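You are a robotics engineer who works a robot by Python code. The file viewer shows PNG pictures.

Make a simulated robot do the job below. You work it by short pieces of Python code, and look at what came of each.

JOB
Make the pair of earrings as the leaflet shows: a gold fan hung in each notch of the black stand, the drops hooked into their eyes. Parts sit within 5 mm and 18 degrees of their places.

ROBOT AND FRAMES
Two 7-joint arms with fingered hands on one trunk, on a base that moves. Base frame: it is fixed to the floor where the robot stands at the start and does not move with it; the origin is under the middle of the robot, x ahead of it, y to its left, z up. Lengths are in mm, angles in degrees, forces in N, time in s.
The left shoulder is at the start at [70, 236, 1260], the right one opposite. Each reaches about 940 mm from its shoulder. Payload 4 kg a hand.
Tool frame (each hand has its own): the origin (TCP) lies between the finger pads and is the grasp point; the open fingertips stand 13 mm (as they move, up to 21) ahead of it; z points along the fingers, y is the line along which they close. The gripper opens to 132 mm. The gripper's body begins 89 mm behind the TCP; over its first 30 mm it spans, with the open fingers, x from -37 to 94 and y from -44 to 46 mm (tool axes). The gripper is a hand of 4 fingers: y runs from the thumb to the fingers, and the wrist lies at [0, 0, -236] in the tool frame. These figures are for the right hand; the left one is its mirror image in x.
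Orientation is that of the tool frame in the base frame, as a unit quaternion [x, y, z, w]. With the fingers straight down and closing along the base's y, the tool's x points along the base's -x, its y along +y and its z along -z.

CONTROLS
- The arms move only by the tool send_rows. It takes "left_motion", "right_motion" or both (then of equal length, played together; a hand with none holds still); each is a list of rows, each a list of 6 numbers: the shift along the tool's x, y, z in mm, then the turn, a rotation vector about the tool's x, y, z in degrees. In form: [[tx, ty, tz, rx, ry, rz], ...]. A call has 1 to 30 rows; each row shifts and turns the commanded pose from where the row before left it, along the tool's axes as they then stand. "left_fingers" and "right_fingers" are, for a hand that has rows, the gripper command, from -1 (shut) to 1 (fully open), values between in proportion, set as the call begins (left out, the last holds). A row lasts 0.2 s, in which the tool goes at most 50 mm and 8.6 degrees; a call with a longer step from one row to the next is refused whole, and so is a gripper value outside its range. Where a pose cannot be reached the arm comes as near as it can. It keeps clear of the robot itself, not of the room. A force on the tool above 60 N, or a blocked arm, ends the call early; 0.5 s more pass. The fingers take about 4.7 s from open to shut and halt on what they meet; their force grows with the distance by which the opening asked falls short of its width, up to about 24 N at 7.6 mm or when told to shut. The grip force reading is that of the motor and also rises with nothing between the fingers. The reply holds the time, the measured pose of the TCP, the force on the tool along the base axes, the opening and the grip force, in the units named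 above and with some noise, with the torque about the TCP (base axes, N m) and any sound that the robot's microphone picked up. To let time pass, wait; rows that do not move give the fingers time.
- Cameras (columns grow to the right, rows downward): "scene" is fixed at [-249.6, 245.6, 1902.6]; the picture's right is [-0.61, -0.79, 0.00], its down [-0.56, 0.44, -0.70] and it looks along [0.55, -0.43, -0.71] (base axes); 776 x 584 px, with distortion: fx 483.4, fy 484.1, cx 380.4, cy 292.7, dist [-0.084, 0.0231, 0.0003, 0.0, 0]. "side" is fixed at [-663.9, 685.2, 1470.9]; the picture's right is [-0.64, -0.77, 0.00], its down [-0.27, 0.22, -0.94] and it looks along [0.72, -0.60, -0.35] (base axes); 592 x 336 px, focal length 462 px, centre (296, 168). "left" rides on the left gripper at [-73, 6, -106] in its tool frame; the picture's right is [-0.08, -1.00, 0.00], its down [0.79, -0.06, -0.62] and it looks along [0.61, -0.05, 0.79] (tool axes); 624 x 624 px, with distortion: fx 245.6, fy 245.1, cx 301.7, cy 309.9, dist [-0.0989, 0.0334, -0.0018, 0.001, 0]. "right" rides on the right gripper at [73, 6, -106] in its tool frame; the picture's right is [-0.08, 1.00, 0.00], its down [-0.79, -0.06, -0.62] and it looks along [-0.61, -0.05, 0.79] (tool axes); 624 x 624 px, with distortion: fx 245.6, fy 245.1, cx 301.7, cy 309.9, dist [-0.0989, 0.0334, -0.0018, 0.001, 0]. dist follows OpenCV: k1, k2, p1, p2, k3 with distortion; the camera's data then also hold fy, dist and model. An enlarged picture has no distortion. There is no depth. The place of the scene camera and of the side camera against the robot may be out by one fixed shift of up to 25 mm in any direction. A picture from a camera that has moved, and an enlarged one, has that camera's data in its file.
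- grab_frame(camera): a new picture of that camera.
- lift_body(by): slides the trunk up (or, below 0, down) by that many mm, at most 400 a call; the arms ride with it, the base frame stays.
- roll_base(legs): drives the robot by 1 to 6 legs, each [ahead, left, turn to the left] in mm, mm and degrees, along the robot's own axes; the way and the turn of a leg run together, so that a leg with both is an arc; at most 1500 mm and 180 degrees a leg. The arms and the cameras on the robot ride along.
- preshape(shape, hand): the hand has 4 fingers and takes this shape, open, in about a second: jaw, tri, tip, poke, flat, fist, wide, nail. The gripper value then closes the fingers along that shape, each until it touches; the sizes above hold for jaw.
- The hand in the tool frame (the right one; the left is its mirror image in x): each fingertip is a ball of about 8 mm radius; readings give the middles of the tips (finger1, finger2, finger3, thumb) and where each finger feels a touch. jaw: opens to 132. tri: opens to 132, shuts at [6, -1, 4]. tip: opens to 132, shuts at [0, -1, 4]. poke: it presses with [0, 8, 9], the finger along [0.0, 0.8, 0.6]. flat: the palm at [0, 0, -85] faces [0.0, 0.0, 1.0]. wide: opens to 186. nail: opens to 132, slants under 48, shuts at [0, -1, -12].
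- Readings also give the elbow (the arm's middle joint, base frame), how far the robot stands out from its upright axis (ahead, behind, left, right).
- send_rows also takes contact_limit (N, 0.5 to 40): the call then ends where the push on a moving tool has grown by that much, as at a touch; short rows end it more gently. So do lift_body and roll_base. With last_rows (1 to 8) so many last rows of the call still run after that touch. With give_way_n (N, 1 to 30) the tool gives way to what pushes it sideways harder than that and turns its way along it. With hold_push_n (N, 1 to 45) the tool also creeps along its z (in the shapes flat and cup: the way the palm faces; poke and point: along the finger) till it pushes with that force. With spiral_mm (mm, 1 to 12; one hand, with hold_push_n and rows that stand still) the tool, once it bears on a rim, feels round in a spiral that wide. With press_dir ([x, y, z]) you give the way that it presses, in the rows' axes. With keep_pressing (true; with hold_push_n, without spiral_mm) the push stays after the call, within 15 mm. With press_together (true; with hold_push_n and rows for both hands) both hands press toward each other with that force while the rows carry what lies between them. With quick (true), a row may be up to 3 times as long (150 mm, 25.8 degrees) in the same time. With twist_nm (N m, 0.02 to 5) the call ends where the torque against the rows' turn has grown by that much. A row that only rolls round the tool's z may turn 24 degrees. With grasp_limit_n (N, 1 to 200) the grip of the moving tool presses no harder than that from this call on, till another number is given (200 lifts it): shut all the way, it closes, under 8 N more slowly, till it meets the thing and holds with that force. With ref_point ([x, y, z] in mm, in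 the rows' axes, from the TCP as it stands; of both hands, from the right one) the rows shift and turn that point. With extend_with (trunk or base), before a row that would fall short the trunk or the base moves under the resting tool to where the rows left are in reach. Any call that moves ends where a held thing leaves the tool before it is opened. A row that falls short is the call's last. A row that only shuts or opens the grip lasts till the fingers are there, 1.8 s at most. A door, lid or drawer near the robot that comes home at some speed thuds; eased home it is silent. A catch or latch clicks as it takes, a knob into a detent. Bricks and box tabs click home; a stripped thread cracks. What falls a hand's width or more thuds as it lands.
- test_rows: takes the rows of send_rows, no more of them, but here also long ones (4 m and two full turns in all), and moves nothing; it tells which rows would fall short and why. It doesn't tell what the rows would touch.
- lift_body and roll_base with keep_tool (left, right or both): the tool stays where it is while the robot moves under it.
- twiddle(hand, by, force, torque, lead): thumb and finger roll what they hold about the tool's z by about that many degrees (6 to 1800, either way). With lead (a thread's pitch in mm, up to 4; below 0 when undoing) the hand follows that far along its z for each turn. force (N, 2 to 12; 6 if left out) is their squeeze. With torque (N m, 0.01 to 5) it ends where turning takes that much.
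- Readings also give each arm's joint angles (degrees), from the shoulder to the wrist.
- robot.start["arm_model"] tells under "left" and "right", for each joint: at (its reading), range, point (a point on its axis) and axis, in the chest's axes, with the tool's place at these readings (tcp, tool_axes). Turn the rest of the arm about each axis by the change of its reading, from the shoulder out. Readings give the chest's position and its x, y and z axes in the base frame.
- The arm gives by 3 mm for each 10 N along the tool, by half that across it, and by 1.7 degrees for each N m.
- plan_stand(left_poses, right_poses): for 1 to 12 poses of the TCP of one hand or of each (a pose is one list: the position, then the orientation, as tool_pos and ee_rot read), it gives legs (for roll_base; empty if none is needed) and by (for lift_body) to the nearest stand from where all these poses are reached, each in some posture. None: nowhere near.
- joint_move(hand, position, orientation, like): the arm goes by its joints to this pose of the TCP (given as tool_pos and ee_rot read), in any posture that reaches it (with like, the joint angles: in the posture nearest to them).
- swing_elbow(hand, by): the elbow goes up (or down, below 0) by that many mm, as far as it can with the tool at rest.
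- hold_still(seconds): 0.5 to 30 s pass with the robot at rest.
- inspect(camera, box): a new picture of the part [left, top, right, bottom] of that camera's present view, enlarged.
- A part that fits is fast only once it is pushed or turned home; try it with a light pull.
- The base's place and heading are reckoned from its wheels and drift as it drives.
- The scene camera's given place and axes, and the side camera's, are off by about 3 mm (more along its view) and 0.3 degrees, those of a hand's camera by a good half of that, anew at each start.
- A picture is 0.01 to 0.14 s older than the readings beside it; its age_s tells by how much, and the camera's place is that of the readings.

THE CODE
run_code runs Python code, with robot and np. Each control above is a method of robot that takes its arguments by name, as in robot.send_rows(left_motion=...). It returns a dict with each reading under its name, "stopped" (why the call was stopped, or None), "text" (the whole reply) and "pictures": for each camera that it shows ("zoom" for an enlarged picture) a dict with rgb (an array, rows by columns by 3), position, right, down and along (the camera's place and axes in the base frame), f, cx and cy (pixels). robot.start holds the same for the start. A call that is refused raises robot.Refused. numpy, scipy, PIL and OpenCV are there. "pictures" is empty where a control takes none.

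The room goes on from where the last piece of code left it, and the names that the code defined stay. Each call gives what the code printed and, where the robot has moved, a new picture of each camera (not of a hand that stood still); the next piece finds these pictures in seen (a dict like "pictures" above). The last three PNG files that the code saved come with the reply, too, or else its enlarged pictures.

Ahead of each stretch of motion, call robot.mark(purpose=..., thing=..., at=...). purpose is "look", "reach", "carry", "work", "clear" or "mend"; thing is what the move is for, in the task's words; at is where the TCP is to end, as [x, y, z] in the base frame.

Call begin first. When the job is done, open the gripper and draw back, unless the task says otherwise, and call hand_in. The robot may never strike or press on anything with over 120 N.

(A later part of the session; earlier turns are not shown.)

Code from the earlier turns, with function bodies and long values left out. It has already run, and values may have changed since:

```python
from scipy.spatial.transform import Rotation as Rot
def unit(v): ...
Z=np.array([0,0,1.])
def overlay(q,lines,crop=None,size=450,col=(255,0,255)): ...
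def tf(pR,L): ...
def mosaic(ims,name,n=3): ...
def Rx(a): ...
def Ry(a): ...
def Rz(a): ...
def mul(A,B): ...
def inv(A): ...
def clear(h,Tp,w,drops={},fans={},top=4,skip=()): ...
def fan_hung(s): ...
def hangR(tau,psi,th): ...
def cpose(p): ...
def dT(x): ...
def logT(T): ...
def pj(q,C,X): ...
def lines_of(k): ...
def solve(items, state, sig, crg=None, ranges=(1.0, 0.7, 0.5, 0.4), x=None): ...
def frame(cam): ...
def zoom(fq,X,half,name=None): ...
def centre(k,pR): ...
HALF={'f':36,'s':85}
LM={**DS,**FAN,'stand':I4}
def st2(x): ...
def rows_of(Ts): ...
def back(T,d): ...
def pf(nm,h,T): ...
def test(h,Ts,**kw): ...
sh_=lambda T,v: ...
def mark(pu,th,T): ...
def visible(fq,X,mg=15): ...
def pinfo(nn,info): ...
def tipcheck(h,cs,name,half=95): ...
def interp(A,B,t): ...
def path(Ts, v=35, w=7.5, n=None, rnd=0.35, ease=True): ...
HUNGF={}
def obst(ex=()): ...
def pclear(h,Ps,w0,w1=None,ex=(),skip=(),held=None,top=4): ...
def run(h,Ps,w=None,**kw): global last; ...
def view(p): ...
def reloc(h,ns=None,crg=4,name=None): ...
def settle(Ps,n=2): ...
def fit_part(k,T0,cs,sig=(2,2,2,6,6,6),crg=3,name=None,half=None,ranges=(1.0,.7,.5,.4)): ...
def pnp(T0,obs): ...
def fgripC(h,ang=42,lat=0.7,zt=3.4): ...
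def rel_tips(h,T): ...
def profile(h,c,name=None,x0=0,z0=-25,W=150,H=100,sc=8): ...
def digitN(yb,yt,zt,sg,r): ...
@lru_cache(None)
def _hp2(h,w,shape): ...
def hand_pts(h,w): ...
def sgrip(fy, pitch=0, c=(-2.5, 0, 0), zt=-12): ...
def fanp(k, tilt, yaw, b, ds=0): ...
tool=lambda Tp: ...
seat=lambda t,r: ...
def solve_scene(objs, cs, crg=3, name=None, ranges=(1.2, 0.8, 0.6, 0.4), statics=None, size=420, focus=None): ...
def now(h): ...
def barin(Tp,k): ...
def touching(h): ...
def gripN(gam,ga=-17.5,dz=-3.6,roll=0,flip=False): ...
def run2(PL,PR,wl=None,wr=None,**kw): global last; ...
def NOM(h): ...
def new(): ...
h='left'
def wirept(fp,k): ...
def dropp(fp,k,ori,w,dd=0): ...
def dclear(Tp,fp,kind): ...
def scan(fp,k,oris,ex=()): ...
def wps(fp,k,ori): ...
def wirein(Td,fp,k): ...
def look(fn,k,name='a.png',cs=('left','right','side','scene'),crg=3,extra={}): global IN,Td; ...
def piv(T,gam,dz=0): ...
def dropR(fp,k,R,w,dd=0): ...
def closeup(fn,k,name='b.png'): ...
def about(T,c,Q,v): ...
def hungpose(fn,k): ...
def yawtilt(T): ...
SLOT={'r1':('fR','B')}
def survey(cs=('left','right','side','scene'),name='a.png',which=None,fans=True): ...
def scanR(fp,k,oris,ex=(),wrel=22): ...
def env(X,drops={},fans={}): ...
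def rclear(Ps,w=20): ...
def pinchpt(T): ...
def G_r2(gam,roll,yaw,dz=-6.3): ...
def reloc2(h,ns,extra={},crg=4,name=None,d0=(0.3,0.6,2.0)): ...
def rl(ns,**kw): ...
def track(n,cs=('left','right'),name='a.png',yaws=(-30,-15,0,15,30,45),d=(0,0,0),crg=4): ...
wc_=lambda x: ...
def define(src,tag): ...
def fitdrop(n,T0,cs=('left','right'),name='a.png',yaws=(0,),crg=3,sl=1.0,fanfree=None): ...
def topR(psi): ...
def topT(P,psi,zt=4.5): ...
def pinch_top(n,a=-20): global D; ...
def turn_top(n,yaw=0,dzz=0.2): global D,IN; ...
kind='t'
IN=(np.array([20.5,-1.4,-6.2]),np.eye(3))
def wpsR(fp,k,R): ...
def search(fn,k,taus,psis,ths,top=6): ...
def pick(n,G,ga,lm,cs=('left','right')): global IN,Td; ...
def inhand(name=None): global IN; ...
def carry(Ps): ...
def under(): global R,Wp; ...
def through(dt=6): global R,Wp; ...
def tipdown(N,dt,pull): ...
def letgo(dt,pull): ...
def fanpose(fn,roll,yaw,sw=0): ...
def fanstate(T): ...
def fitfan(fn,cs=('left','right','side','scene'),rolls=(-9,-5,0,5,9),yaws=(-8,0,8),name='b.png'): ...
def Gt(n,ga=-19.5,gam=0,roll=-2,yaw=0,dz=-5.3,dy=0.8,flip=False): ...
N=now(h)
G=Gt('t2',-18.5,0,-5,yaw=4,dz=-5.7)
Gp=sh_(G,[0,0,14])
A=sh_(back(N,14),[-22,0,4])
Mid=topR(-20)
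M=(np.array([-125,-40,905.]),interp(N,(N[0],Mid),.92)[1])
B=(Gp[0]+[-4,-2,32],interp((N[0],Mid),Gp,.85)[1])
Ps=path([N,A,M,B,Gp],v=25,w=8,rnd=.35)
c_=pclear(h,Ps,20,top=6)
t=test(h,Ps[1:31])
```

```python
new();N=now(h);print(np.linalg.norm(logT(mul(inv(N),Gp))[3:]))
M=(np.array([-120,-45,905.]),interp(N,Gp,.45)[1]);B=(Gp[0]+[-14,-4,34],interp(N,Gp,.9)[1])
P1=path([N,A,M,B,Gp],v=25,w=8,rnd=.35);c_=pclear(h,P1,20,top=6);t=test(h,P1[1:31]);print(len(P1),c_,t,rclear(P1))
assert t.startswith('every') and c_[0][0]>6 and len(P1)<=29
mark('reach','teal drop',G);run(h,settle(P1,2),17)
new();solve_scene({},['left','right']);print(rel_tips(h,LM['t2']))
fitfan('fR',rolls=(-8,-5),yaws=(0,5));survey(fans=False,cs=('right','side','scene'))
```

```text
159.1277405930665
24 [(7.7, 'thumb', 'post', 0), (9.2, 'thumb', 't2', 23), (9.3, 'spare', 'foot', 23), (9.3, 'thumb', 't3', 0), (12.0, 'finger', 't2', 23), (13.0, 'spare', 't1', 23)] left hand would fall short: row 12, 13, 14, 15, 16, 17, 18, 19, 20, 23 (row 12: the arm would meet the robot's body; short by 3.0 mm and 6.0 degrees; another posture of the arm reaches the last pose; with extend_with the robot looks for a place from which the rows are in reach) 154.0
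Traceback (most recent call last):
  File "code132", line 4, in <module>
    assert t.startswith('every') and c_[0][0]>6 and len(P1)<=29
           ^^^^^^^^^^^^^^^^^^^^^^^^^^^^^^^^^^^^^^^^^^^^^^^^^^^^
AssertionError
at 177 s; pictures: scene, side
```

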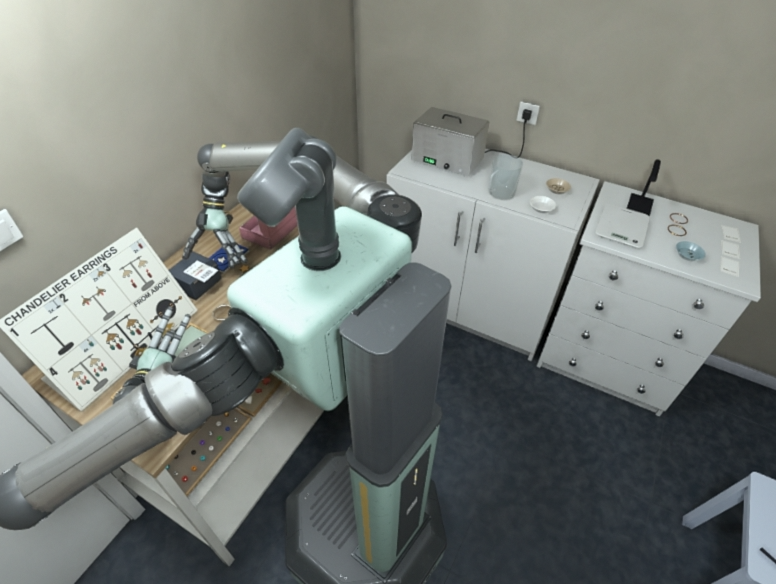

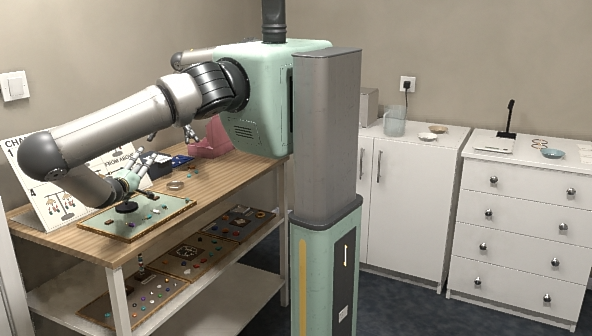

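```python
def stw(A,B,t,t2=None,sign=0):
    za,zb=A[1][:,2],B[1][:,2];ax=np.cross(za,zb);an=np.arctan2(np.linalg.norm(ax),za@zb);S=lambda f:Rot.from_rotvec(unit(ax)*an*f).as_matrix()
    tw=np.degrees(Rot.from_matrix((S(1)@A[1]).T@B[1]).as_rotvec()[2])
    if sign and np.sign(tw)!=sign: tw+=360*sign
    return S(t)@A[1]@Rz(tw*(t if t2 is None else t2))
new();N=now(h)
M0=(np.array([-85,-30,908.]),stw(N,Gp,.33,.2));M=(np.array([-118,-45,900.]),stw(N,Gp,.7,.5));B=(Gp[0]+[-12,-4,34],stw(N,Gp,1,.9))
P1=path([N,A,M0,M,B,Gp],v=25,w=8,rnd=.4);c_=pclear(h,P1,20,top=6);t=test(h,P1[1:31]);print(len(P1),c_,t,rclear(P1))
assert t.startswith('every') and c_[0][0]>6 and len(P1)<=29
mark('reach','teal drop',G);run(h,settle(P1,2),17)
new();solve_scene({},['left','right']);print(rel_tips(h,LM['t2']))
fitfan('fR',rolls=(-8,-5),yaws=(0,5));survey(fans=False,cs=('right','side','scene'))
```

```text
26 [(0.8, 'spare', 'fR', 11), (2.5, 'spare', 'bar', 11), (4.9, 'spare', 't3', 18), (7.7, 'thumb', 'post', 0), (9.2, 'thumb', 't2', 25), (9.3, 'spare', 'foot', 25)] left hand would fall short: row 15, 16, 17, 18, 19, 20, 21, 22, 23, 24 (row 15: joint 7 at its end (1 is at the shoulder); short by 4.0 mm and 7.0 degrees; another posture of the arm reaches the last pose; with extend_with the robot looks for a place from which the rows are in reach) 150.0
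Traceback (most recent call last):
  File "code133", line 9, in <module>
    assert t.startswith('every') and c_[0][0]>6 and len(P1)<=29
           ^^^^^^^^^^^^^^^^^^^^^^^^^^^^^^^^^^^^^^^^^^^^^^^^^^^^
AssertionError
at 177 s; pictures: scene, side
```

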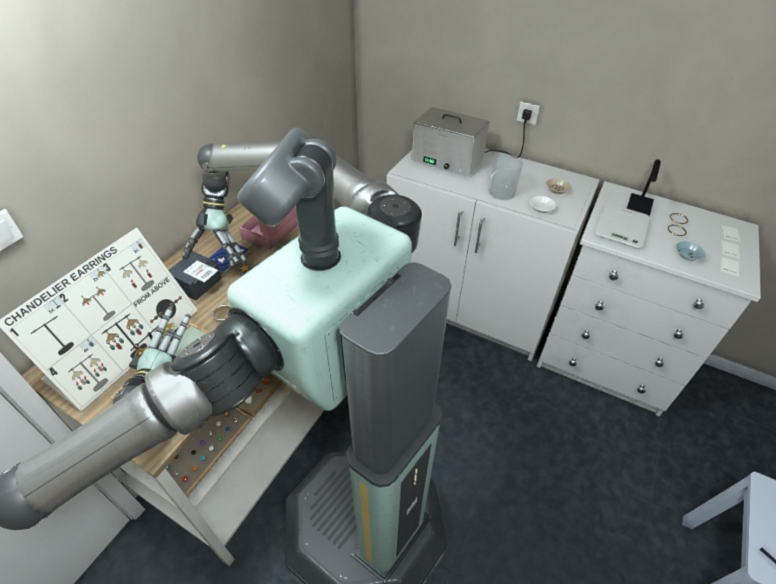

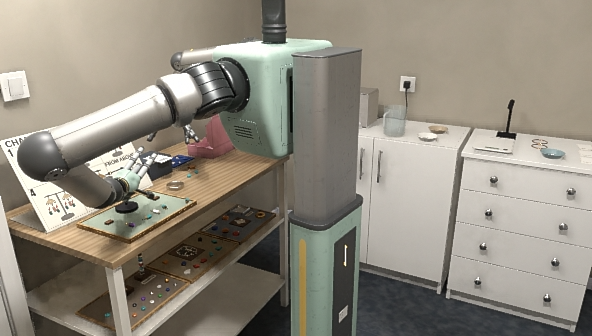

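```python
new();N=now(h)
M0=(np.array([-85,-30,908.]),stw(N,Gp,.33,.2,1));M=(np.array([-118,-45,900.]),stw(N,Gp,.7,.5,1));B=(Gp[0]+[-12,-4,34],stw(N,Gp,1,.92,1))
P1=path([N,A,M0,M,B,Gp],v=25,w=8.4,rnd=.4);c_=pclear(h,P1,20,top=6);t=test(h,P1[2::2]+P1[-1:]);print(len(P1),c_,t,rclear(P1))
assert t.startswith('every') and c_[0][0]>6
mark('reach','teal drop',G);run(h,settle(P1,2),17)
new();solve_scene({},['left','right']);print(rel_tips(h,LM['t2']))
fitfan('fR',rolls=(-8,-5),yaws=(0,5));survey(fans=False,cs=('right','side','scene'))
```

```text
30 [(7.7, 'thumb', 'post', 0), (9.2, 'thumb', 't2', 29), (9.3, 'spare', 'foot', 29), (9.3, 'thumb', 't3', 0), (12.0, 'finger', 't2', 29), (12.5, 'spare', 't1', 28)] every row is in reach 172.0
left t 184.0 stop None pos [-106.24  -56.25  828.55] w 16.8 gf 0.0 F [-0.16 -0.37 -0.2 ] q [  97.   19. -122.  109.  -64.   -4. -106.] tips [-0.5, 16.0, -11.3] [-0.3, -17.8, -11.5]
['left_mean force: [0.01, -0.19, 0.07]', 'right_mean force: [0.17, -0.21, 0.06]', "left joints allow a turn about the tool's z of: [70.0, -280.0]"]
  err [ 1.76 -1.08 -0.58  0.02 -0.03 -0.1 ]
t2/le:0.94,0.06 t4/le:0.62,0.08 t2/ri:0.48,0.06 t4/ri:0.79,0.09 white/ri:0.77,0.08 stand/ri:0.58,0.08 stand/ri:0.63,0.08 stand/ri:0.20,0.08
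  left [ 2.61 -0.39 -0.6  -0.09  0.04 -0.26] total [-0.94 -0.07  0.24]
  right [ 0.38  0.28  0.28 -0.13 -0.08 -0.06] total [0.27 0.91 1.28]
[[-18.25  16.81 -20.53]
 [-20.31 -16.82 -17.86]]
fR [  0.65 -48.05 925.07] ('yaw', np.float64(3.5), 'lean', np.float64(-6.7), 'swing', np.float64(0.3)) fR/ri:0.86,0.07 fR/si:0.86,0.07 fR/sc:0.02,0.18
r1 [  0.7  -50.12 902.  ] ('tilt', np.float64(1.3), 'yaw', np.float64(12.2)) r1/ri:0.96,0.05 r1/si:0.96,0.04 r1/sc:0.00,None
r2 [  0.25  45.58 901.52] ('tilt', np.float64(0.3), 'yaw', np.float64(-0.8)) r2/ri:0.74,0.03 r2/si:0.94,0.03 r2/sc:0.03,0.15
t3 [ -0.48 -29.26 906.85] ('tilt', np.float64(1.5), 'yaw', np.float64(41.9)) t3/ri:0.83,0.06 t3/si:0.96,0.06 t3/sc:0.00,None
at 184 s; pictures: scene, left, side, b.png, a.png
```

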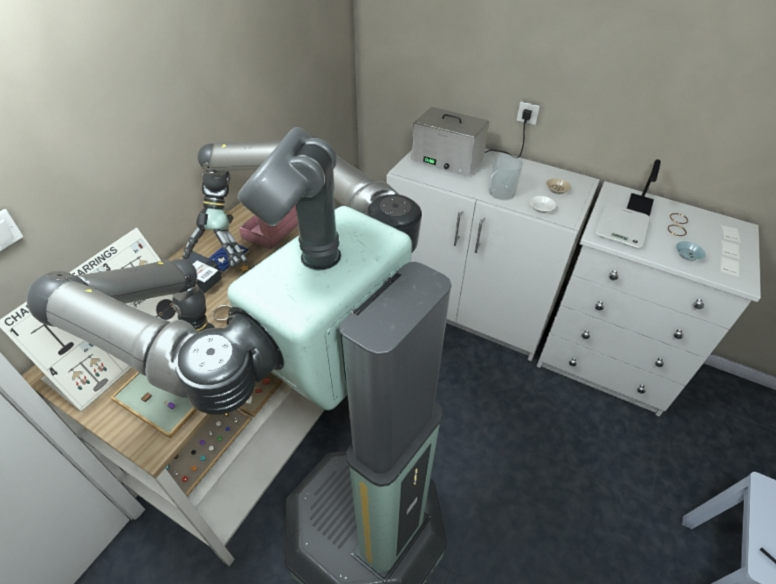

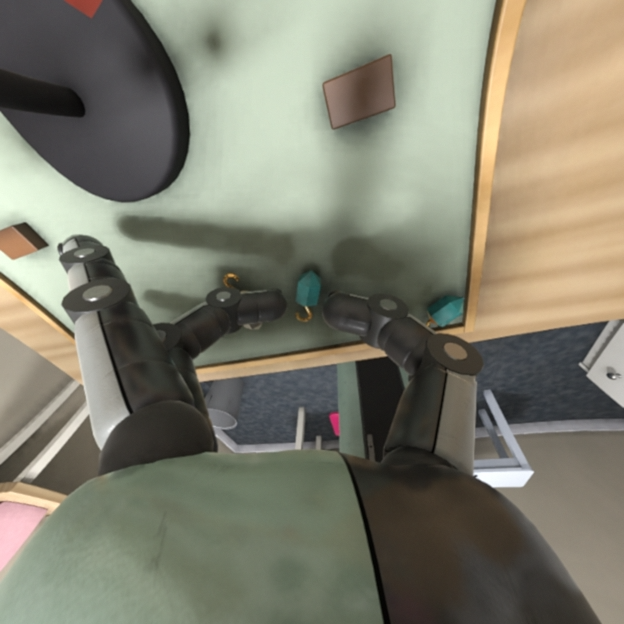

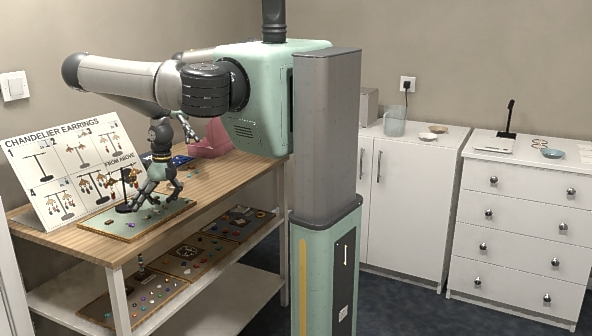

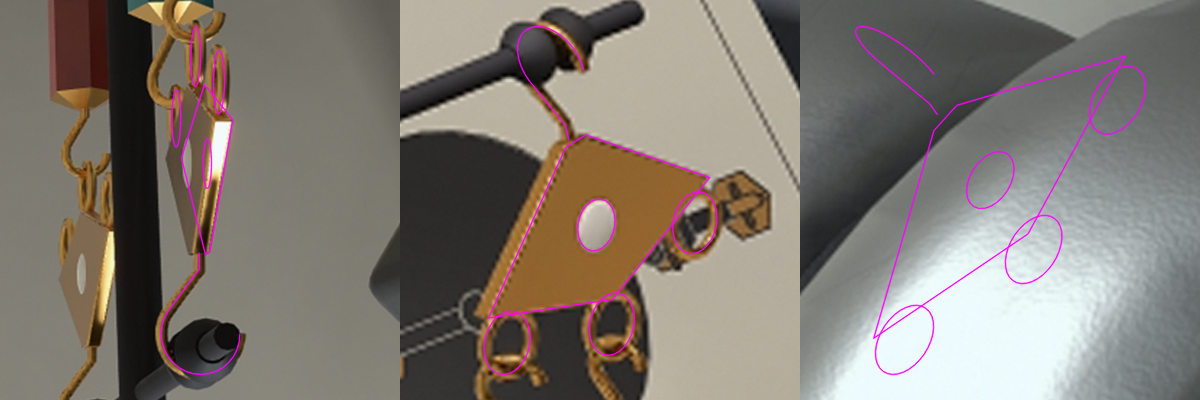

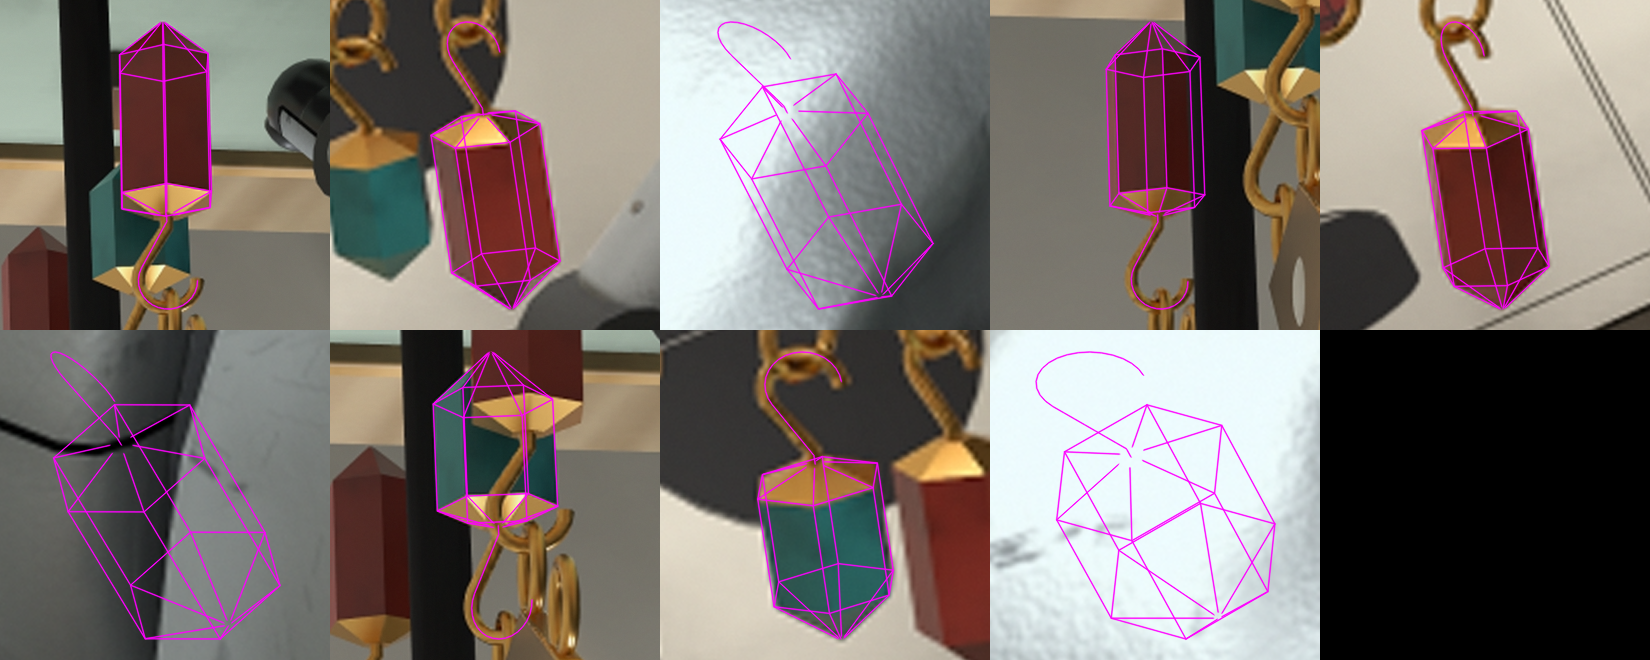

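```python
G=Gt('t2',-18.5,0,-4.5,yaw=4,dz=-5.6,dy=0.4)
pick('t2',G,-18.8,None,cs=('left',))
```

```text
left t 185.4 stop None pos [-104.16  -54.59  812.76] w 16.8 gf 0.0 F [-0.27  1.42  0.2 ] q [  95.   18. -123.  108.  -63.   -6. -107.] tips [-0.5, 16.0, -11.3] [-0.3, -17.8, -11.5]
["left joints allow a turn about the tool's z of: [70.0, -280.0]"]
  err [ 0.41  1.61  1.25 -0.43  0.    0.08]
t2/le:0.94,0.06 t4/le:0.38,0.05
  left [ 1.42 -0.84  0.5  -0.09  0.07 -0.24] total [ 0.34 -0.07  1.29]
[[-18.62  18.39  -5.89]
 [-20.59 -15.25  -3.25]]
left t 187.0 stop None pos [-103.34  -54.09  813.09] w 8.0 gf 3.4 F [-0.44 -0.03  0.8 ] q [  95.   19. -122.  108.  -63.   -6. -107.] tips [0.9, 11.6, -10.9] [-0.4, -14.1, -13.0]
['left_mean force: [-0.07, 0.15, 0.48]', 'left_touch: [-, [-0.9, 5.4, -7.2], -, [0.9, -7.4, -8.4]]', 'right_mean force: [-0.18, -0.1, -0.01]', "left joints allow a turn about the tool's z of: [70.0, -280.0]"]
  err [ 0.62  0.83  0.44 -0.21 -0.15  0.03]
fit t [ 0.93  2.31  0.32  1.44 -0.78 -3.37]
t/le:0.78,0.04
[[-18.53  12.05  -5.36]
 [-19.94 -13.72  -4.53]]
IN [19.43 -0.91 -6.74  6.49 -0.6   0.25]
at 187 s; pictures: scene, left, side, a.png
```

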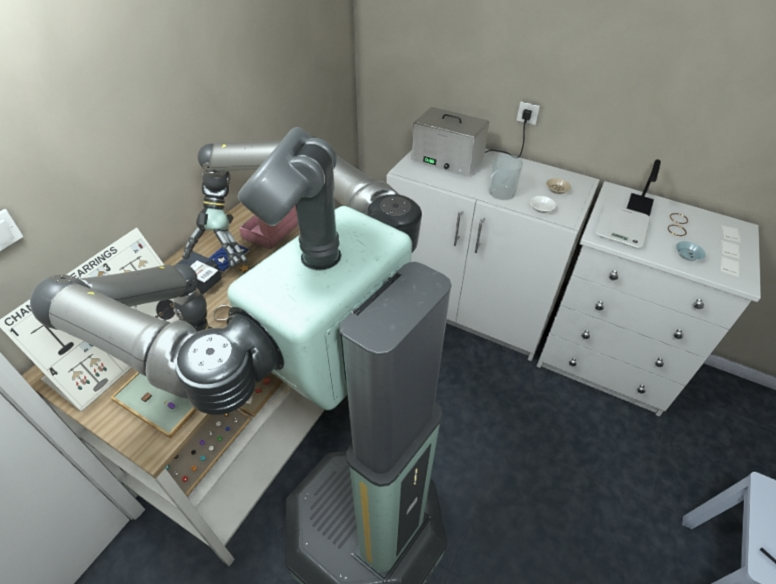

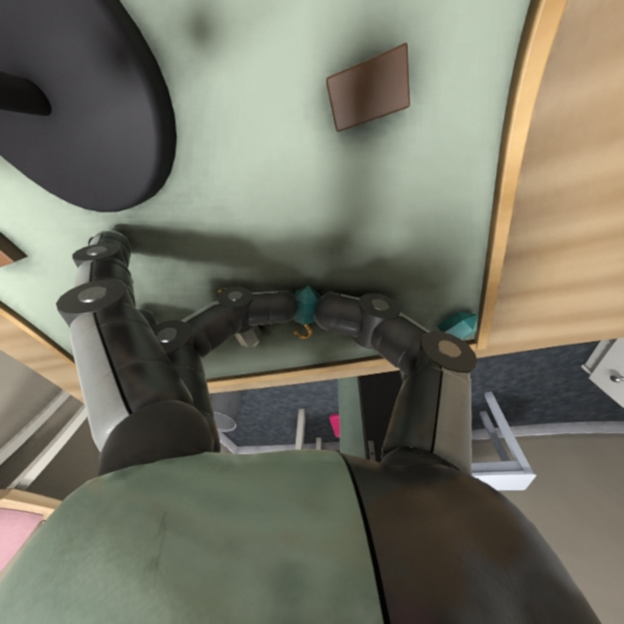

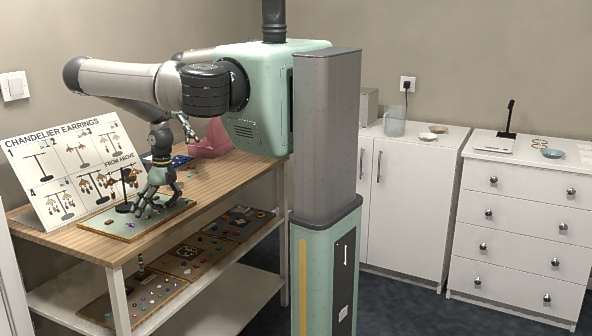

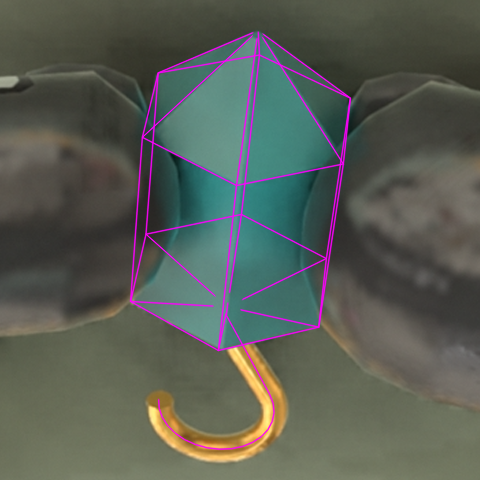

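```python
T2=LM.pop('t2');fn,k='fR','C';new()
print(wirept(HUNGF[fn],k))
search(fn,k,(80,84,88,92,96),(24,28,32,36),(-6,0,6,12,18),top=8)
```

```text
[  1.89 -68.99 913.25]
4.6 (88, 36, 0) [1.9, 1.6, 1.1] [(4.6, 'spare', 'fR', 0), (5.6, 'thumb', 'r1', 1), (5.9, 'spare', 'bar', 0)]
4.2 (92, 36, 0) [1.9, 1.5, 1.1] [(4.2, 'spare', 'bar', 0), (4.3, 'spare', 'fR', 0), (6.3, 'finger', 'fR', 0)]
4.1 (88, 32, 0) [2.0, 1.7, 1.2] [(4.1, 'spare', 'fR', 0), (4.5, 'spare', 'bar', 0), (4.5, 'thumb', 'r1', 1)]
3.5 (88, 36, 6) [1.9, 1.5, 1.1] [(3.5, 'spare', 'fR', 0), (4.9, 'spare', 'bar', 0), (5.6, 'thumb', 'r1', 1)]
3.4 (84, 36, 18) [2.0, 1.6, 1.2] [(3.4, 'thumb', 'r1', 0), (3.6, 'spare', 'fR', 0), (5.9, 'finger', 'fR', 0)]
3.3 (92, 36, 6) [1.9, 1.5, 1.1] [(3.3, 'spare', 'bar', 0), (3.3, 'spare', 'fR', 0), (5.7, 'finger', 'fR', 0)]
3.0 (88, 32, 6) [2.1, 1.7, 1.2] [(3.0, 'spare', 'fR', 0), (3.7, 'spare', 'bar', 0), (4.4, 'thumb', 'r1', 1)]
3.0 (88, 36, 12) [2.0, 1.5, 1.1] [(3.0, 'spare', 'fR', 0), (4.3, 'spare', 'bar', 0), (5.6, 'thumb', 'r1', 0)]
at 187 s; pictures: none, as the robot has not moved
```

```python
new();R=hangR(87,34,1);Wp=wpsR(HUNGF[fn],k,R);N=now(h);E=tool(Wp[0])
L1=sh_(N,[0,0,16]);B=(N[0]+[-12,-4,46],stw(E,N,1,.92,1));M=(np.array([-115,-60,900.]),stw(E,N,.7,.5,1));M0=(np.array([-85,-70,905.]),stw(E,N,.3,.15,1))
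Ps=path([N,L1,B,M,M0,sh_(E,[-20,2,2]),E],v=25,w=8.2,rnd=.4);Ps=[N,interp(N,Ps[1],.4)]+Ps[1:]
c_=pclear(h,Ps[2:],8,held=(kind,IN),top=5);t=test(h,Ps[2::2]+[tool(T) for T in Wp]+[tipdown(tool(Wp[-1]),0,5)]);print(len(Ps),c_,t,rclear(Ps),E[1][:,2],tf(E,[0,0,-236]))
pf('',h,E)
```

```text
36 [(7.9, 'spare', 'foot', 0), (9.0, 'part', 'floor', 0), (10.6, 'spare', 'floor', 0), (12.0, 'part', 'fR', 33), (12.1, 'finger', 'white', 0)] every row is in reach 166.0 [ 0.56 -0.82  0.1 ] [-159.14  111.17  882.53]
 left
    41 [ 31.  54. -88. 103.  40.  16.  47.] [-299.  370. 1065.]
    40 [-11.  26. -12. 104. -25.  19.  16.] [-465.  278.  948.]
    39 [  6.  49. -51. 105.  15.  21.  35.] [-375.  363. 1017.]
at 187 s; pictures: scene, side
```

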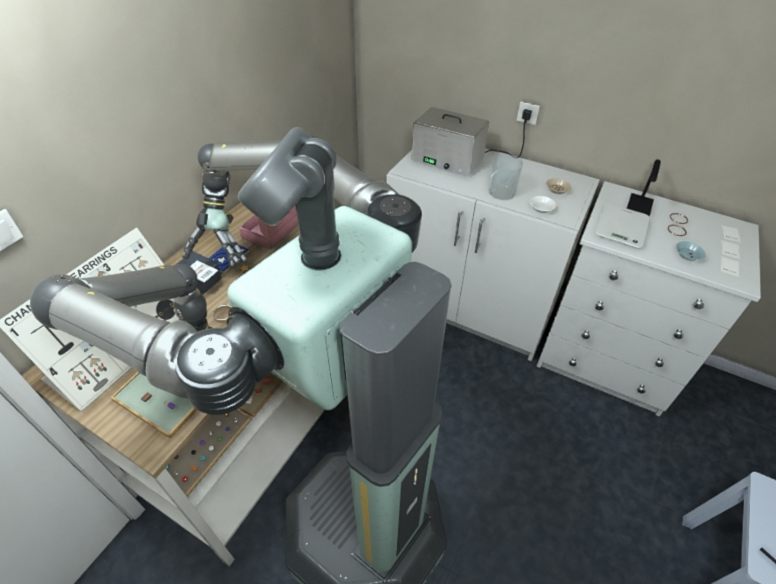

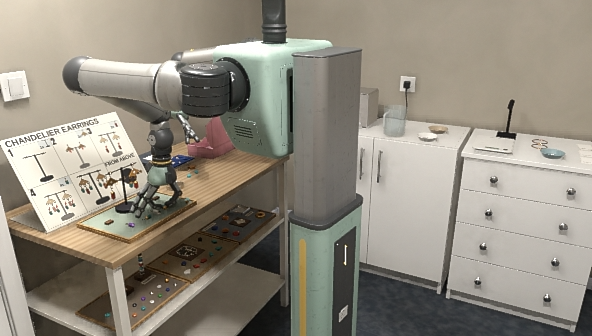

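```python
new();print({k_:(v_[:,2].min().round(),v_[:,3].max()) for k_,v_ in hand_pts(h,8).items()})
Wc_=tf(now(h),[0,0,-236]);q=zoom(frame('side'),Wc_,150);v=unit(Wc_-q['position']);e1=unit(np.cross(v,Z));e2=np.cross(v,e1);t_=np.linspace(0,6.29,60)[:,None]
mosaic([overlay(q,[Wc_+r*(np.cos(t_)*e1+np.sin(t_)*e2) for r in (50,75,140)],size=600)],'a.png',1)
search(fn,k,(85,87,89),(34,37,40),(8,12,16),top=6)
```

```text
{'finger': (np.float64(-89.0), np.float64(10.0)), 'thumb': (np.float64(-89.0), np.float64(11.0)), 'spare': (np.float64(-89.0), np.float64(11.0)), 'palm': (np.float64(-126.0), np.float64(12.0)), 'cam': (np.float64(-124.0), np.float64(10.0)), 'wrist': (np.float64(-236.0), np.float64(48.0))}
4.199999999999999 (85, 40, 8) [1.7, 1.4, 1.0] [(4.6, 'thumb', 'r1', 0), (5.0, 'spare', 'fR', 0), (6.2, 'finger', 'fR', 0)]
4.199999999999999 (85, 40, 12) [1.8, 1.4, 1.0] [(4.5, 'spare', 'fR', 0), (4.7, 'thumb', 'r1', 0), (5.9, 'finger', 'fR', 0)]
4.199999999999999 (85, 40, 16) [1.8, 1.4, 1.0] [(4.2, 'spare', 'fR', 0), (4.9, 'thumb', 'r1', 0), (5.5, 'finger', 'fR', 0)]
4.199999999999999 (87, 40, 8) [1.7, 1.4, 1.0] [(4.2, 'spare', 'fR', 0), (5.9, 'finger', 'fR', 0), (6.0, 'thumb', 'r1', 0)]
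3.8 (85, 37, 8) [1.9, 1.5, 1.1] [(3.8, 'thumb', 'r1', 0), (4.2, 'spare', 'fR', 0), (6.5, 'finger', 'fR', 0)]
3.8 (85, 37, 12) [1.9, 1.5, 1.1] [(3.8, 'spare', 'fR', 0), (3.9, 'thumb', 'r1', 0), (6.0, 'spare', 'bar', 0)]
at 187 s; pictures: a.png
```

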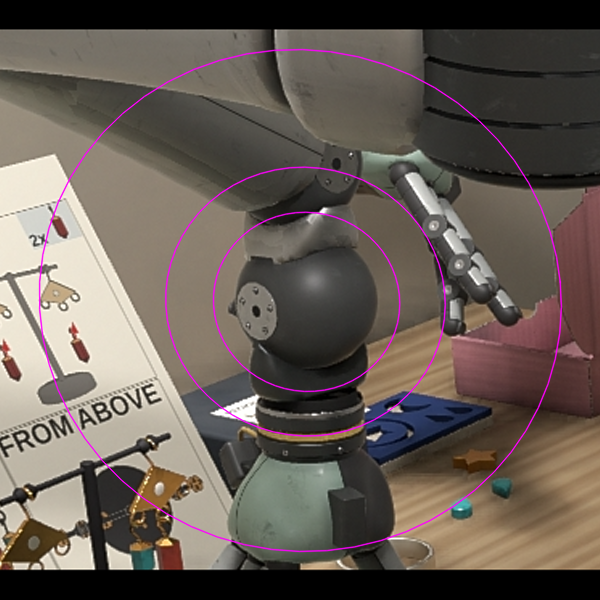

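```python
new();R=hangR(87,36,6);Wp=wpsR(HUNGF[fn],k,R);N=now(h);E=tool(Wp[0])
L1=sh_(N,[0,0,16]);B=(N[0]+[-12,-4,46],stw(E,N,1,.92,1));M=(np.array([-115,-60,900.]),stw(E,N,.7,.5,1));M0=(np.array([-85,-70,905.]),stw(E,N,.3,.15,1))
Ps=path([N,L1,B,M,M0,sh_(E,[-20,2,2]),E],v=25,w=8.2,rnd=.4);Ps=[N,interp(N,Ps[1],.4)]+Ps[1:]
c_=pclear(h,Ps[2:],8,held=(kind,IN),top=5);t=test(h,Ps[2::2]+[tool(T) for T in Wp]);print(len(Ps),c_,t)
assert c_[0][0]>5 and t.startswith('every')
carry(Ps)
```

```text
36 [(7.9, 'spare', 'foot', 0), (9.0, 'part', 'floor', 0), (10.6, 'spare', 'floor', 0), (12.1, 'finger', 'white', 0), (12.1, 'part', 'fR', 33)] every row is in reach
left t 195.2 stop None pos [-23.66 -81.65 905.09] w 6.5 gf 2.6 F [ 0.32 -0.79  0.8 ] q [  42.   56. -102.  108.   43.    7.   48.] tips [0.9, 11.6, -10.9] [-0.3, -14.0, -12.0]
['left_mean force: [0.24, 0.25, -0.33]', 'left_touch: [-, [0.2, 5.2, -5.2], -, [-0.5, -5.9, -6.8]]', 'right_mean force: [-0.35, -0.2, -0.01]', "left joints allow a turn about the tool's z of: [230.0, -130.0]"]
  err [ 2.86  0.33  0.91 -0.12 -0.16 -0.66]
stand/le:0.08,0.04 stand/le:0.29,0.04 stand/le:0.12,0.03 t1/ri:0.71,0.14 t4/ri:0.80,0.06 white/ri:0.91,0.13 stand/ri:0.61,0.07 stand/ri:0.64,0.06 stand/ri:0.20,0.09
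  left [-2.41  0.04 -0.82  0.12  0.01  0.01] total [-0.97  1.66  1.78]
  right [ 1.57 -0.7  -0.    0.05 -0.01  0.02] total [0.43 1.25 0.88]
fit t [-0.12 -0.04  1.22 -4.58 -0.21 -0.04]
t/le:0.77,0.04
IN [19.29 -1.09 -5.48  1.9  -0.82  0.17]
stand/le:0.08,0.03 stand/le:0.32,0.07 stand/le:0.11,0.03 t1/ri:0.75,0.11 t4/ri:0.78,0.06 white/ri:0.91,0.13 stand/ri:0.61,0.08 stand/ri:0.63,0.08 stand/ri:0.19,0.08 stand/si:0.25,0.08 stand/si:0.18,0.08 stand/si:0.12,0.05 stand/sc:0.70,0.05 stand/sc:0.62,0.05 stand/sc:0.50,0.03 held/le:0.74,0.03 fR/le:0.94,0.06 held/ri:0.91,0.05 fR/ri:0.84,0.07 fR/si:0.48,0.08
  left [ 0.87  0.23  0.34  0.05 -0.    0.02] total [-0.08  1.88  2.04]
  right [ 0.   -0.06 -0.01  0.03  0.01 -0.03] total [0.27 1.12 0.71]
  held [ 1.42  0.22  1.06 -0.41  0.67  0.09]
  fR [-0.1  -0.16 -0.23  0.15 -0.48 -0.04]
in-hand change [ 0.55 -0.02  0.61 -0.45  0.65  0.05]
('wire a,h', array([12.59, 13.34]), 'bottom a,h,d', array([ 9.96,  8.96, 10.95]), 'tip in ring', array([-9.21,  5.23, 14.15]), 'clear', 12.1)
at 195 s; pictures: scene, left, side, a.png, b.png
```

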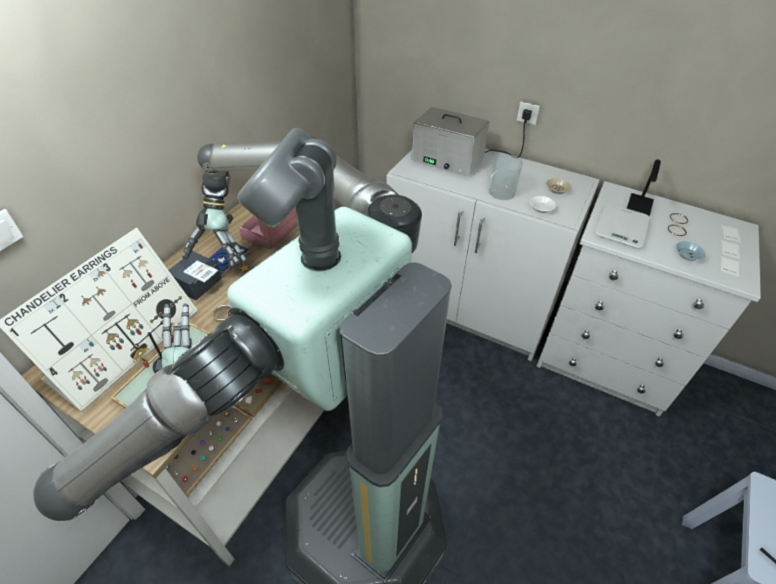

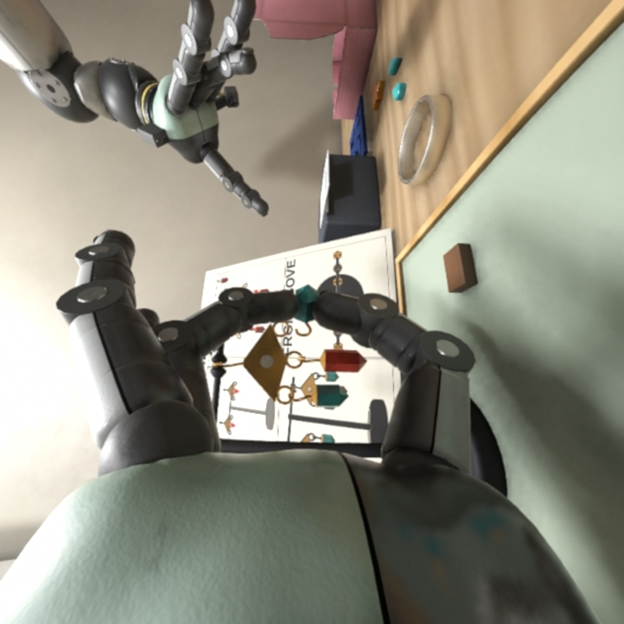

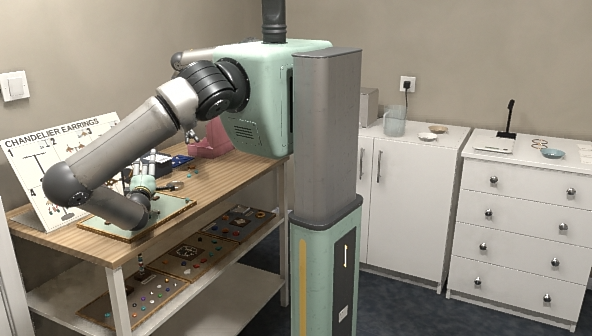

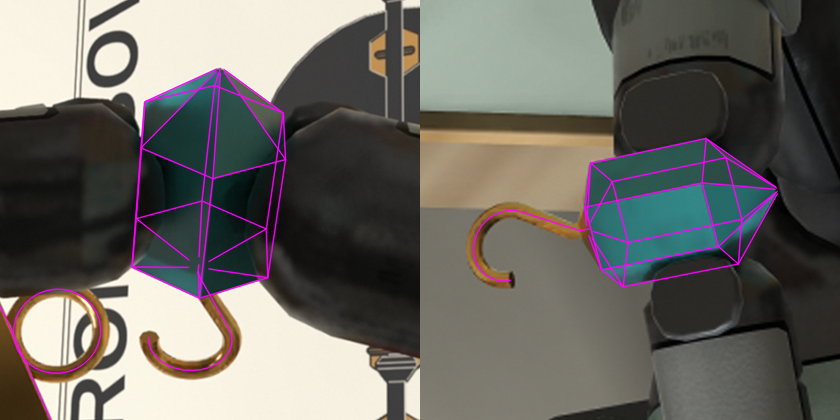

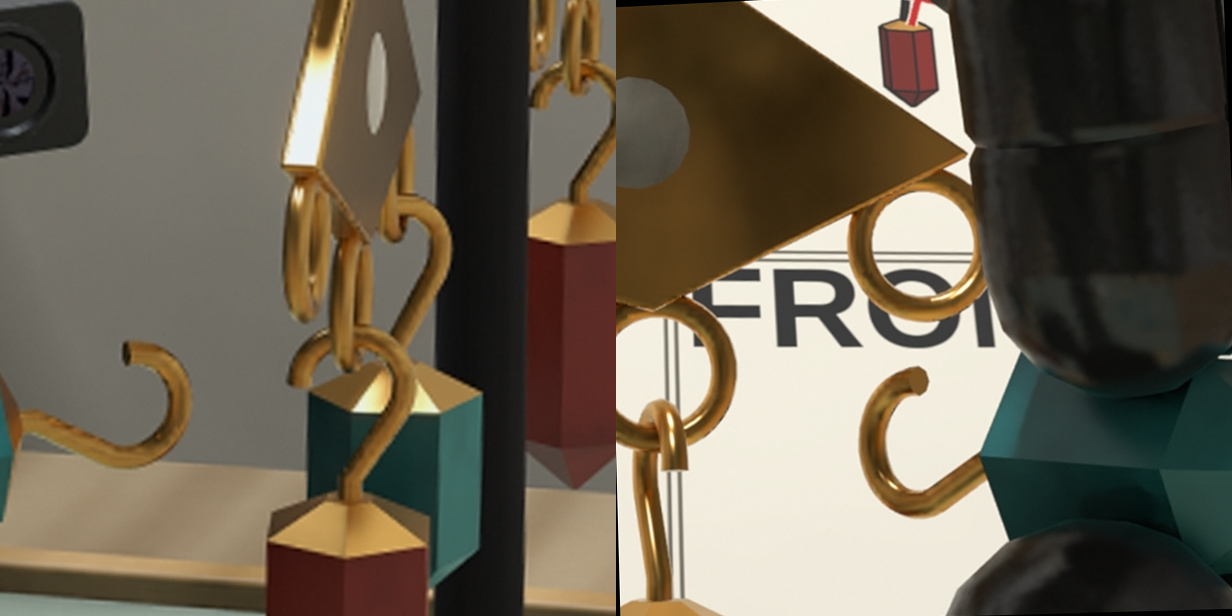

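```python
look(fn,k,cs=('left','right','scene'),name=None)
w=under()
```

```text
stand/le:0.08,0.03 stand/le:0.33,0.08 stand/le:0.12,0.03 t1/ri:0.72,0.11 t4/ri:0.78,0.06 white/ri:0.92,0.13 stand/ri:0.60,0.08 stand/ri:0.63,0.08 stand/ri:0.19,0.08 stand/sc:0.70,0.05 stand/sc:0.62,0.05 stand/sc:0.50,0.03 held/le:0.74,0.03 fR/le:0.94,0.06 held/ri:0.91,0.05 fR/ri:0.84,0.08
  left [ 0.08  0.02  0.05  0.03 -0.01  0.01] total [0.03 1.89 2.05]
  right [ 0.01  0.01  0.   -0.01 -0.01  0.01] total [0.31 1.15 0.77]
  held [ 0.04  0.   -0.01 -0.17 -0.03  0.02]
  fR [ 0.02 -0.   -0.02  0.06  0.   -0.04]
in-hand change [-0.05 -0.01 -0.05 -0.18 -0.04 -0.01]
('wire a,h', array([12.6 , 13.32]), 'bottom a,h,d', array([ 9.97,  8.93, 10.99]), 'tip in ring', array([-9.2 ,  5.26, 14.17]), 'clear', 12.1)
8 [12.1, 10.6, 7.5, 4.7, 3.4, 3.0, 1.9, 1.9] [(5.6, 'thumb', 'r1', 5), (5.9, 'spare', 'fR', 5), (7.1, 'spare', 'bar', 5), (7.5, 'finger', 'fR', 5)]
left t 197.9 stop None pos [ -7.63 -84.18 911.5 ] w 6.5 gf 2.9 F [ 0.58 -0.68 -0.4 ] q [  43.   56. -100.  107.   41.    6.   50.] tips [0.9, 11.6, -10.9] [-0.3, -14.0, -12.0]
['left_mean force: [-0.14, 0.42, 0.06]', 'left_touch: [-, [0.3, 5.9, -4.7], -, [-0.3, -6.1, -6.9]]', 'right_mean force: [0.21, -0.1, -0.1]', "left joints allow a turn about the tool's z of: [230.0, -130.0]"]
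  err [-1.45  0.6   1.47 -0.02 -0.05  0.01]
stand/le:0.07,0.05 stand/le:0.30,0.08 stand/le:0.03,0.11 t1/ri:0.72,0.08 t4/ri:0.78,0.05 white/ri:0.81,0.16 stand/ri:0.60,0.08 stand/ri:0.64,0.08 stand/ri:0.20,0.08 stand/sc:0.62,0.05 stand/sc:0.53,0.03 stand/sc:0.42,0.05 held/le:0.70,0.03 fR/le:0.95,0.06 held/ri:0.89,0.05 fR/ri:0.89,0.08 fR/sc:0.14,0.1
  left [-0.06  0.22  0.29 -0.02 -0.01  0.01] total [ 1.49 -0.01  2.12]
  right [0.02 0.01 0.07 0.01 0.02 0.01] total [0.38 1.15 0.67]
  held [ 0.15  0.31 -0.18 -0.16  0.14  0.01]
  fR [ 0.04  0.16  0.07 -0.08  0.11 -0.03]
in-hand change [ 0.05  0.    0.01 -0.14  0.13  0.01]
('wire a,h', array([-3.86,  2.24]), 'bottom a,h,d', array([-2.97,  1.87, -1.41]), 'tip in ring', array([-2.31,  0.6 , -3.2 ]), 'clear', 2.2)
at 198 s; pictures: scene, left, side, a.png, b.png
```

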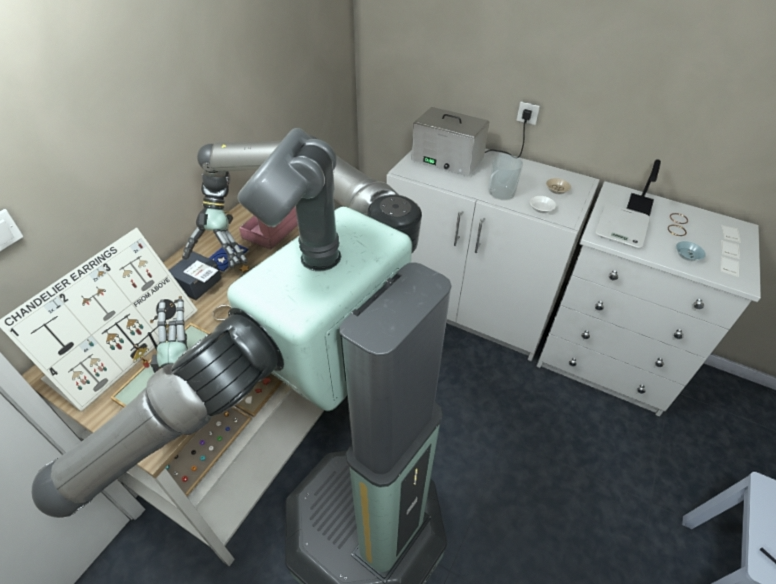

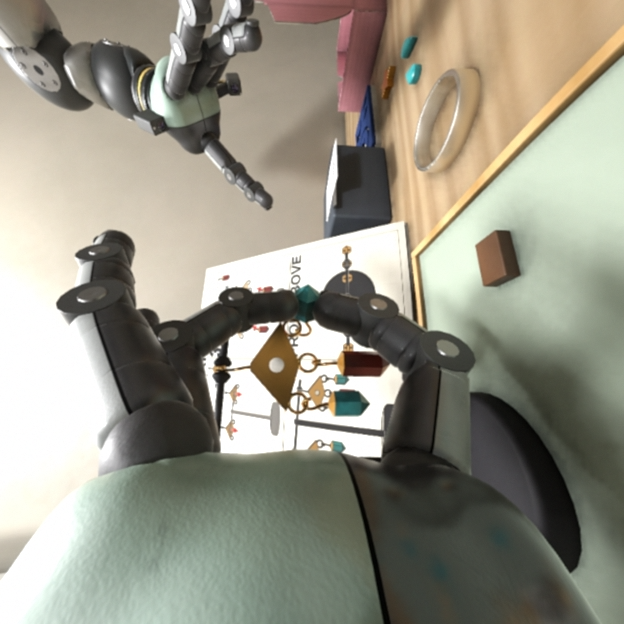

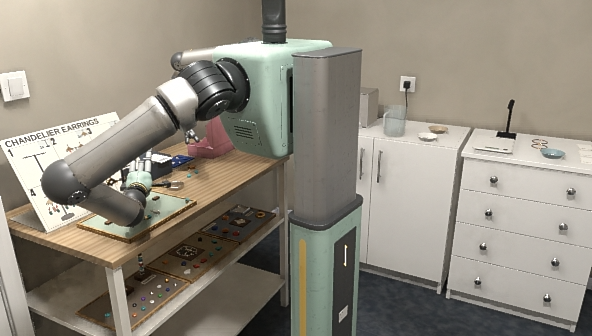

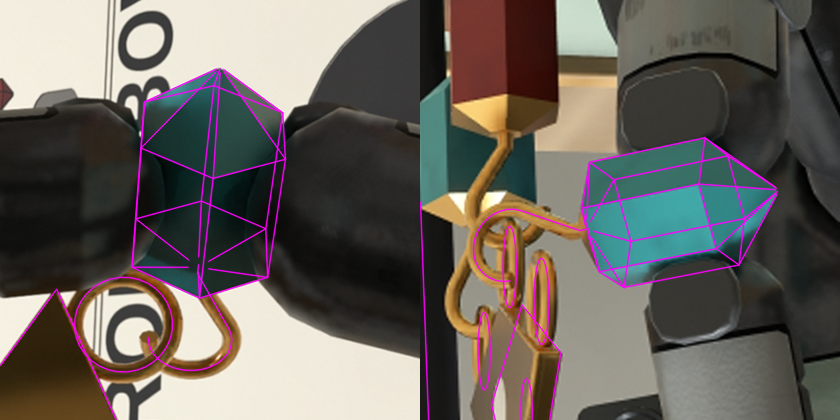

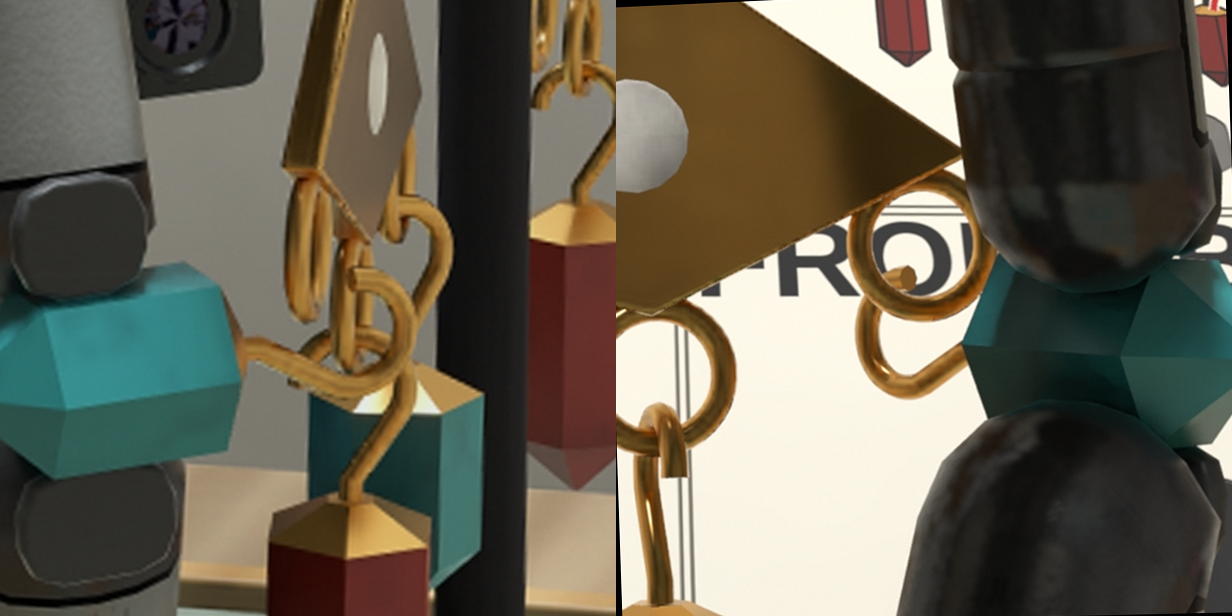

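```python
w=through(4)
N=now(h)
for dt in (5,9,13,17):
  for pull in (4,7):
    A=tipdown(N,dt,pull);B=sh_(A,A[1][:,1]*3);print(dt,pull,yawtilt(mul(A,IN)),pclear(h,[A],6,top=2),pclear(h,[B],20,top=2))
```

```text
6 ('tilt', np.float64(87.5), 'yaw', np.float64(36.7)) ('tilt', np.float64(83.5), 'yaw', np.float64(36.6)) [2.2, 1.9, 1.3, 0.4, -0.6, -1.2] [(6.9, 'thumb', 'r1', 0), (7.9, 'finger', 'fR', 0), (9.2, 'spare', 'fR', 0)]
left t 199.2 stop None pos [-13.86 -84.91 910.3 ] w 6.5 gf 2.7 F [-0.43 -0.25 -0.3 ] q [  43.   56. -101.  107.   42.    6.   46.] tips [0.9, 11.6, -10.9] [-0.3, -14.0, -12.0]
['left_touch: [-, [0.1, 5.4, -5.2], -, [0.1, -5.2, -7.0]]', "left joints allow a turn about the tool's z of: [230.0, -130.0]"]
  err [ 0.15 -0.97 -0.82  0.13  0.   -0.21]
stand/le:0.03,0.11 stand/le:0.26,0.05 stand/le:0.04,0.09 t1/ri:0.75,0.11 t4/ri:0.80,0.05 white/ri:0.86,0.16 stand/ri:0.58,0.08 stand/ri:0.62,0.05 stand/ri:0.18,0.08 stand/sc:0.66,0.05 stand/sc:0.58,0.05 stand/sc:0.46,0.03 held/le:0.71,0.03 fR/le:0.94,0.06 held/ri:0.87,0.05 fR/ri:0.86,0.08
  left [-0.18  1.37  0.41  0.11 -0.04  0.06] total [1.34 2.55 2.72]
  right [ 0.1  -0.1  -0.06 -0.02 -0.01  0.01] total [0.54 1.09 0.83]
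  held [ 0.88  0.16 -0.96  0.11 -0.06  0.13]
  fR [-0.02  1.85  1.01 -0.03  1.65 -0.79]
in-hand change [ 0.16 -0.    0.22  0.04 -0.11  0.04]
('wire a,h', array([1.63, 0.97]), 'bottom a,h,d', array([ 1.62,  0.97, -0.01]), 'tip in ring', array([-1.91, -0.9 ,  1.69]), 'clear', 0.1)
5 4 ('tilt', np.float64(78.6), 'yaw', np.float64(36.8)) [(10.2, 'thumb', 'r1', 0), (18.0, 'finger', 'fR', 0)] [(9.5, 'thumb', 'r1', 0), (19.7, 'thumb', 'foot', 0)]
5 7 ('tilt', np.float64(78.6), 'yaw', np.float64(36.8)) [(12.9, 'thumb', 'r1', 0), (20.3, 'thumb', 'fR', 0)] [(12.1, 'thumb', 'r1', 0), (21.4, 'thumb', 'foot', 0)]
9 4 ('tilt', np.float64(74.6), 'yaw', np.float64(36.7)) [(7.5, 'thumb', 'r1', 0), (17.9, 'thumb', 'fR', 0)] [(6.6, 'thumb', 'r1', 0), (17.1, 'thumb', 'foot', 0)]
9 7 ('tilt', np.float64(74.6), 'yaw', np.float64(36.7)) [(10.3, 'thumb', 'r1', 0), (19.4, 'thumb', 'foot', 0)] [(9.3, 'thumb', 'r1', 0), (18.7, 'thumb', 'foot', 0)]
13 4 ('tilt', np.float64(70.6), 'yaw', np.float64(36.7)) [(4.8, 'thumb', 'r1', 0), (16.0, 'thumb', 'foot', 0)] [(3.7, 'thumb', 'r1', 0), (15.3, 'thumb', 'foot', 0)]
13 7 ('tilt', np.float64(70.6), 'yaw', np.float64(36.7)) [(7.7, 'thumb', 'r1', 0), (17.3, 'thumb', 'foot', 0)] [(6.5, 'thumb', 'r1', 0), (16.6, 'thumb', 'foot', 0)]
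17 4 ('tilt', np.float64(66.6), 'yaw', np.float64(36.6)) [(2.1, 'thumb', 'r1', 0), (13.8, 'thumb', 't3', 0)] [(0.8, 'thumb', 'r1', 0), (14.1, 'thumb', 't3', 0)]
17 7 ('tilt', np.float64(66.6), 'yaw', np.float64(36.6)) [(5.0, 'thumb', 'r1', 0), (15.6, 'thumb', 't3', 0)] [(3.6, 'thumb', 'r1', 0), (15.2, 'thumb', 'foot', 0)]
at 199 s; pictures: scene, left, side, a.png, b.png
```

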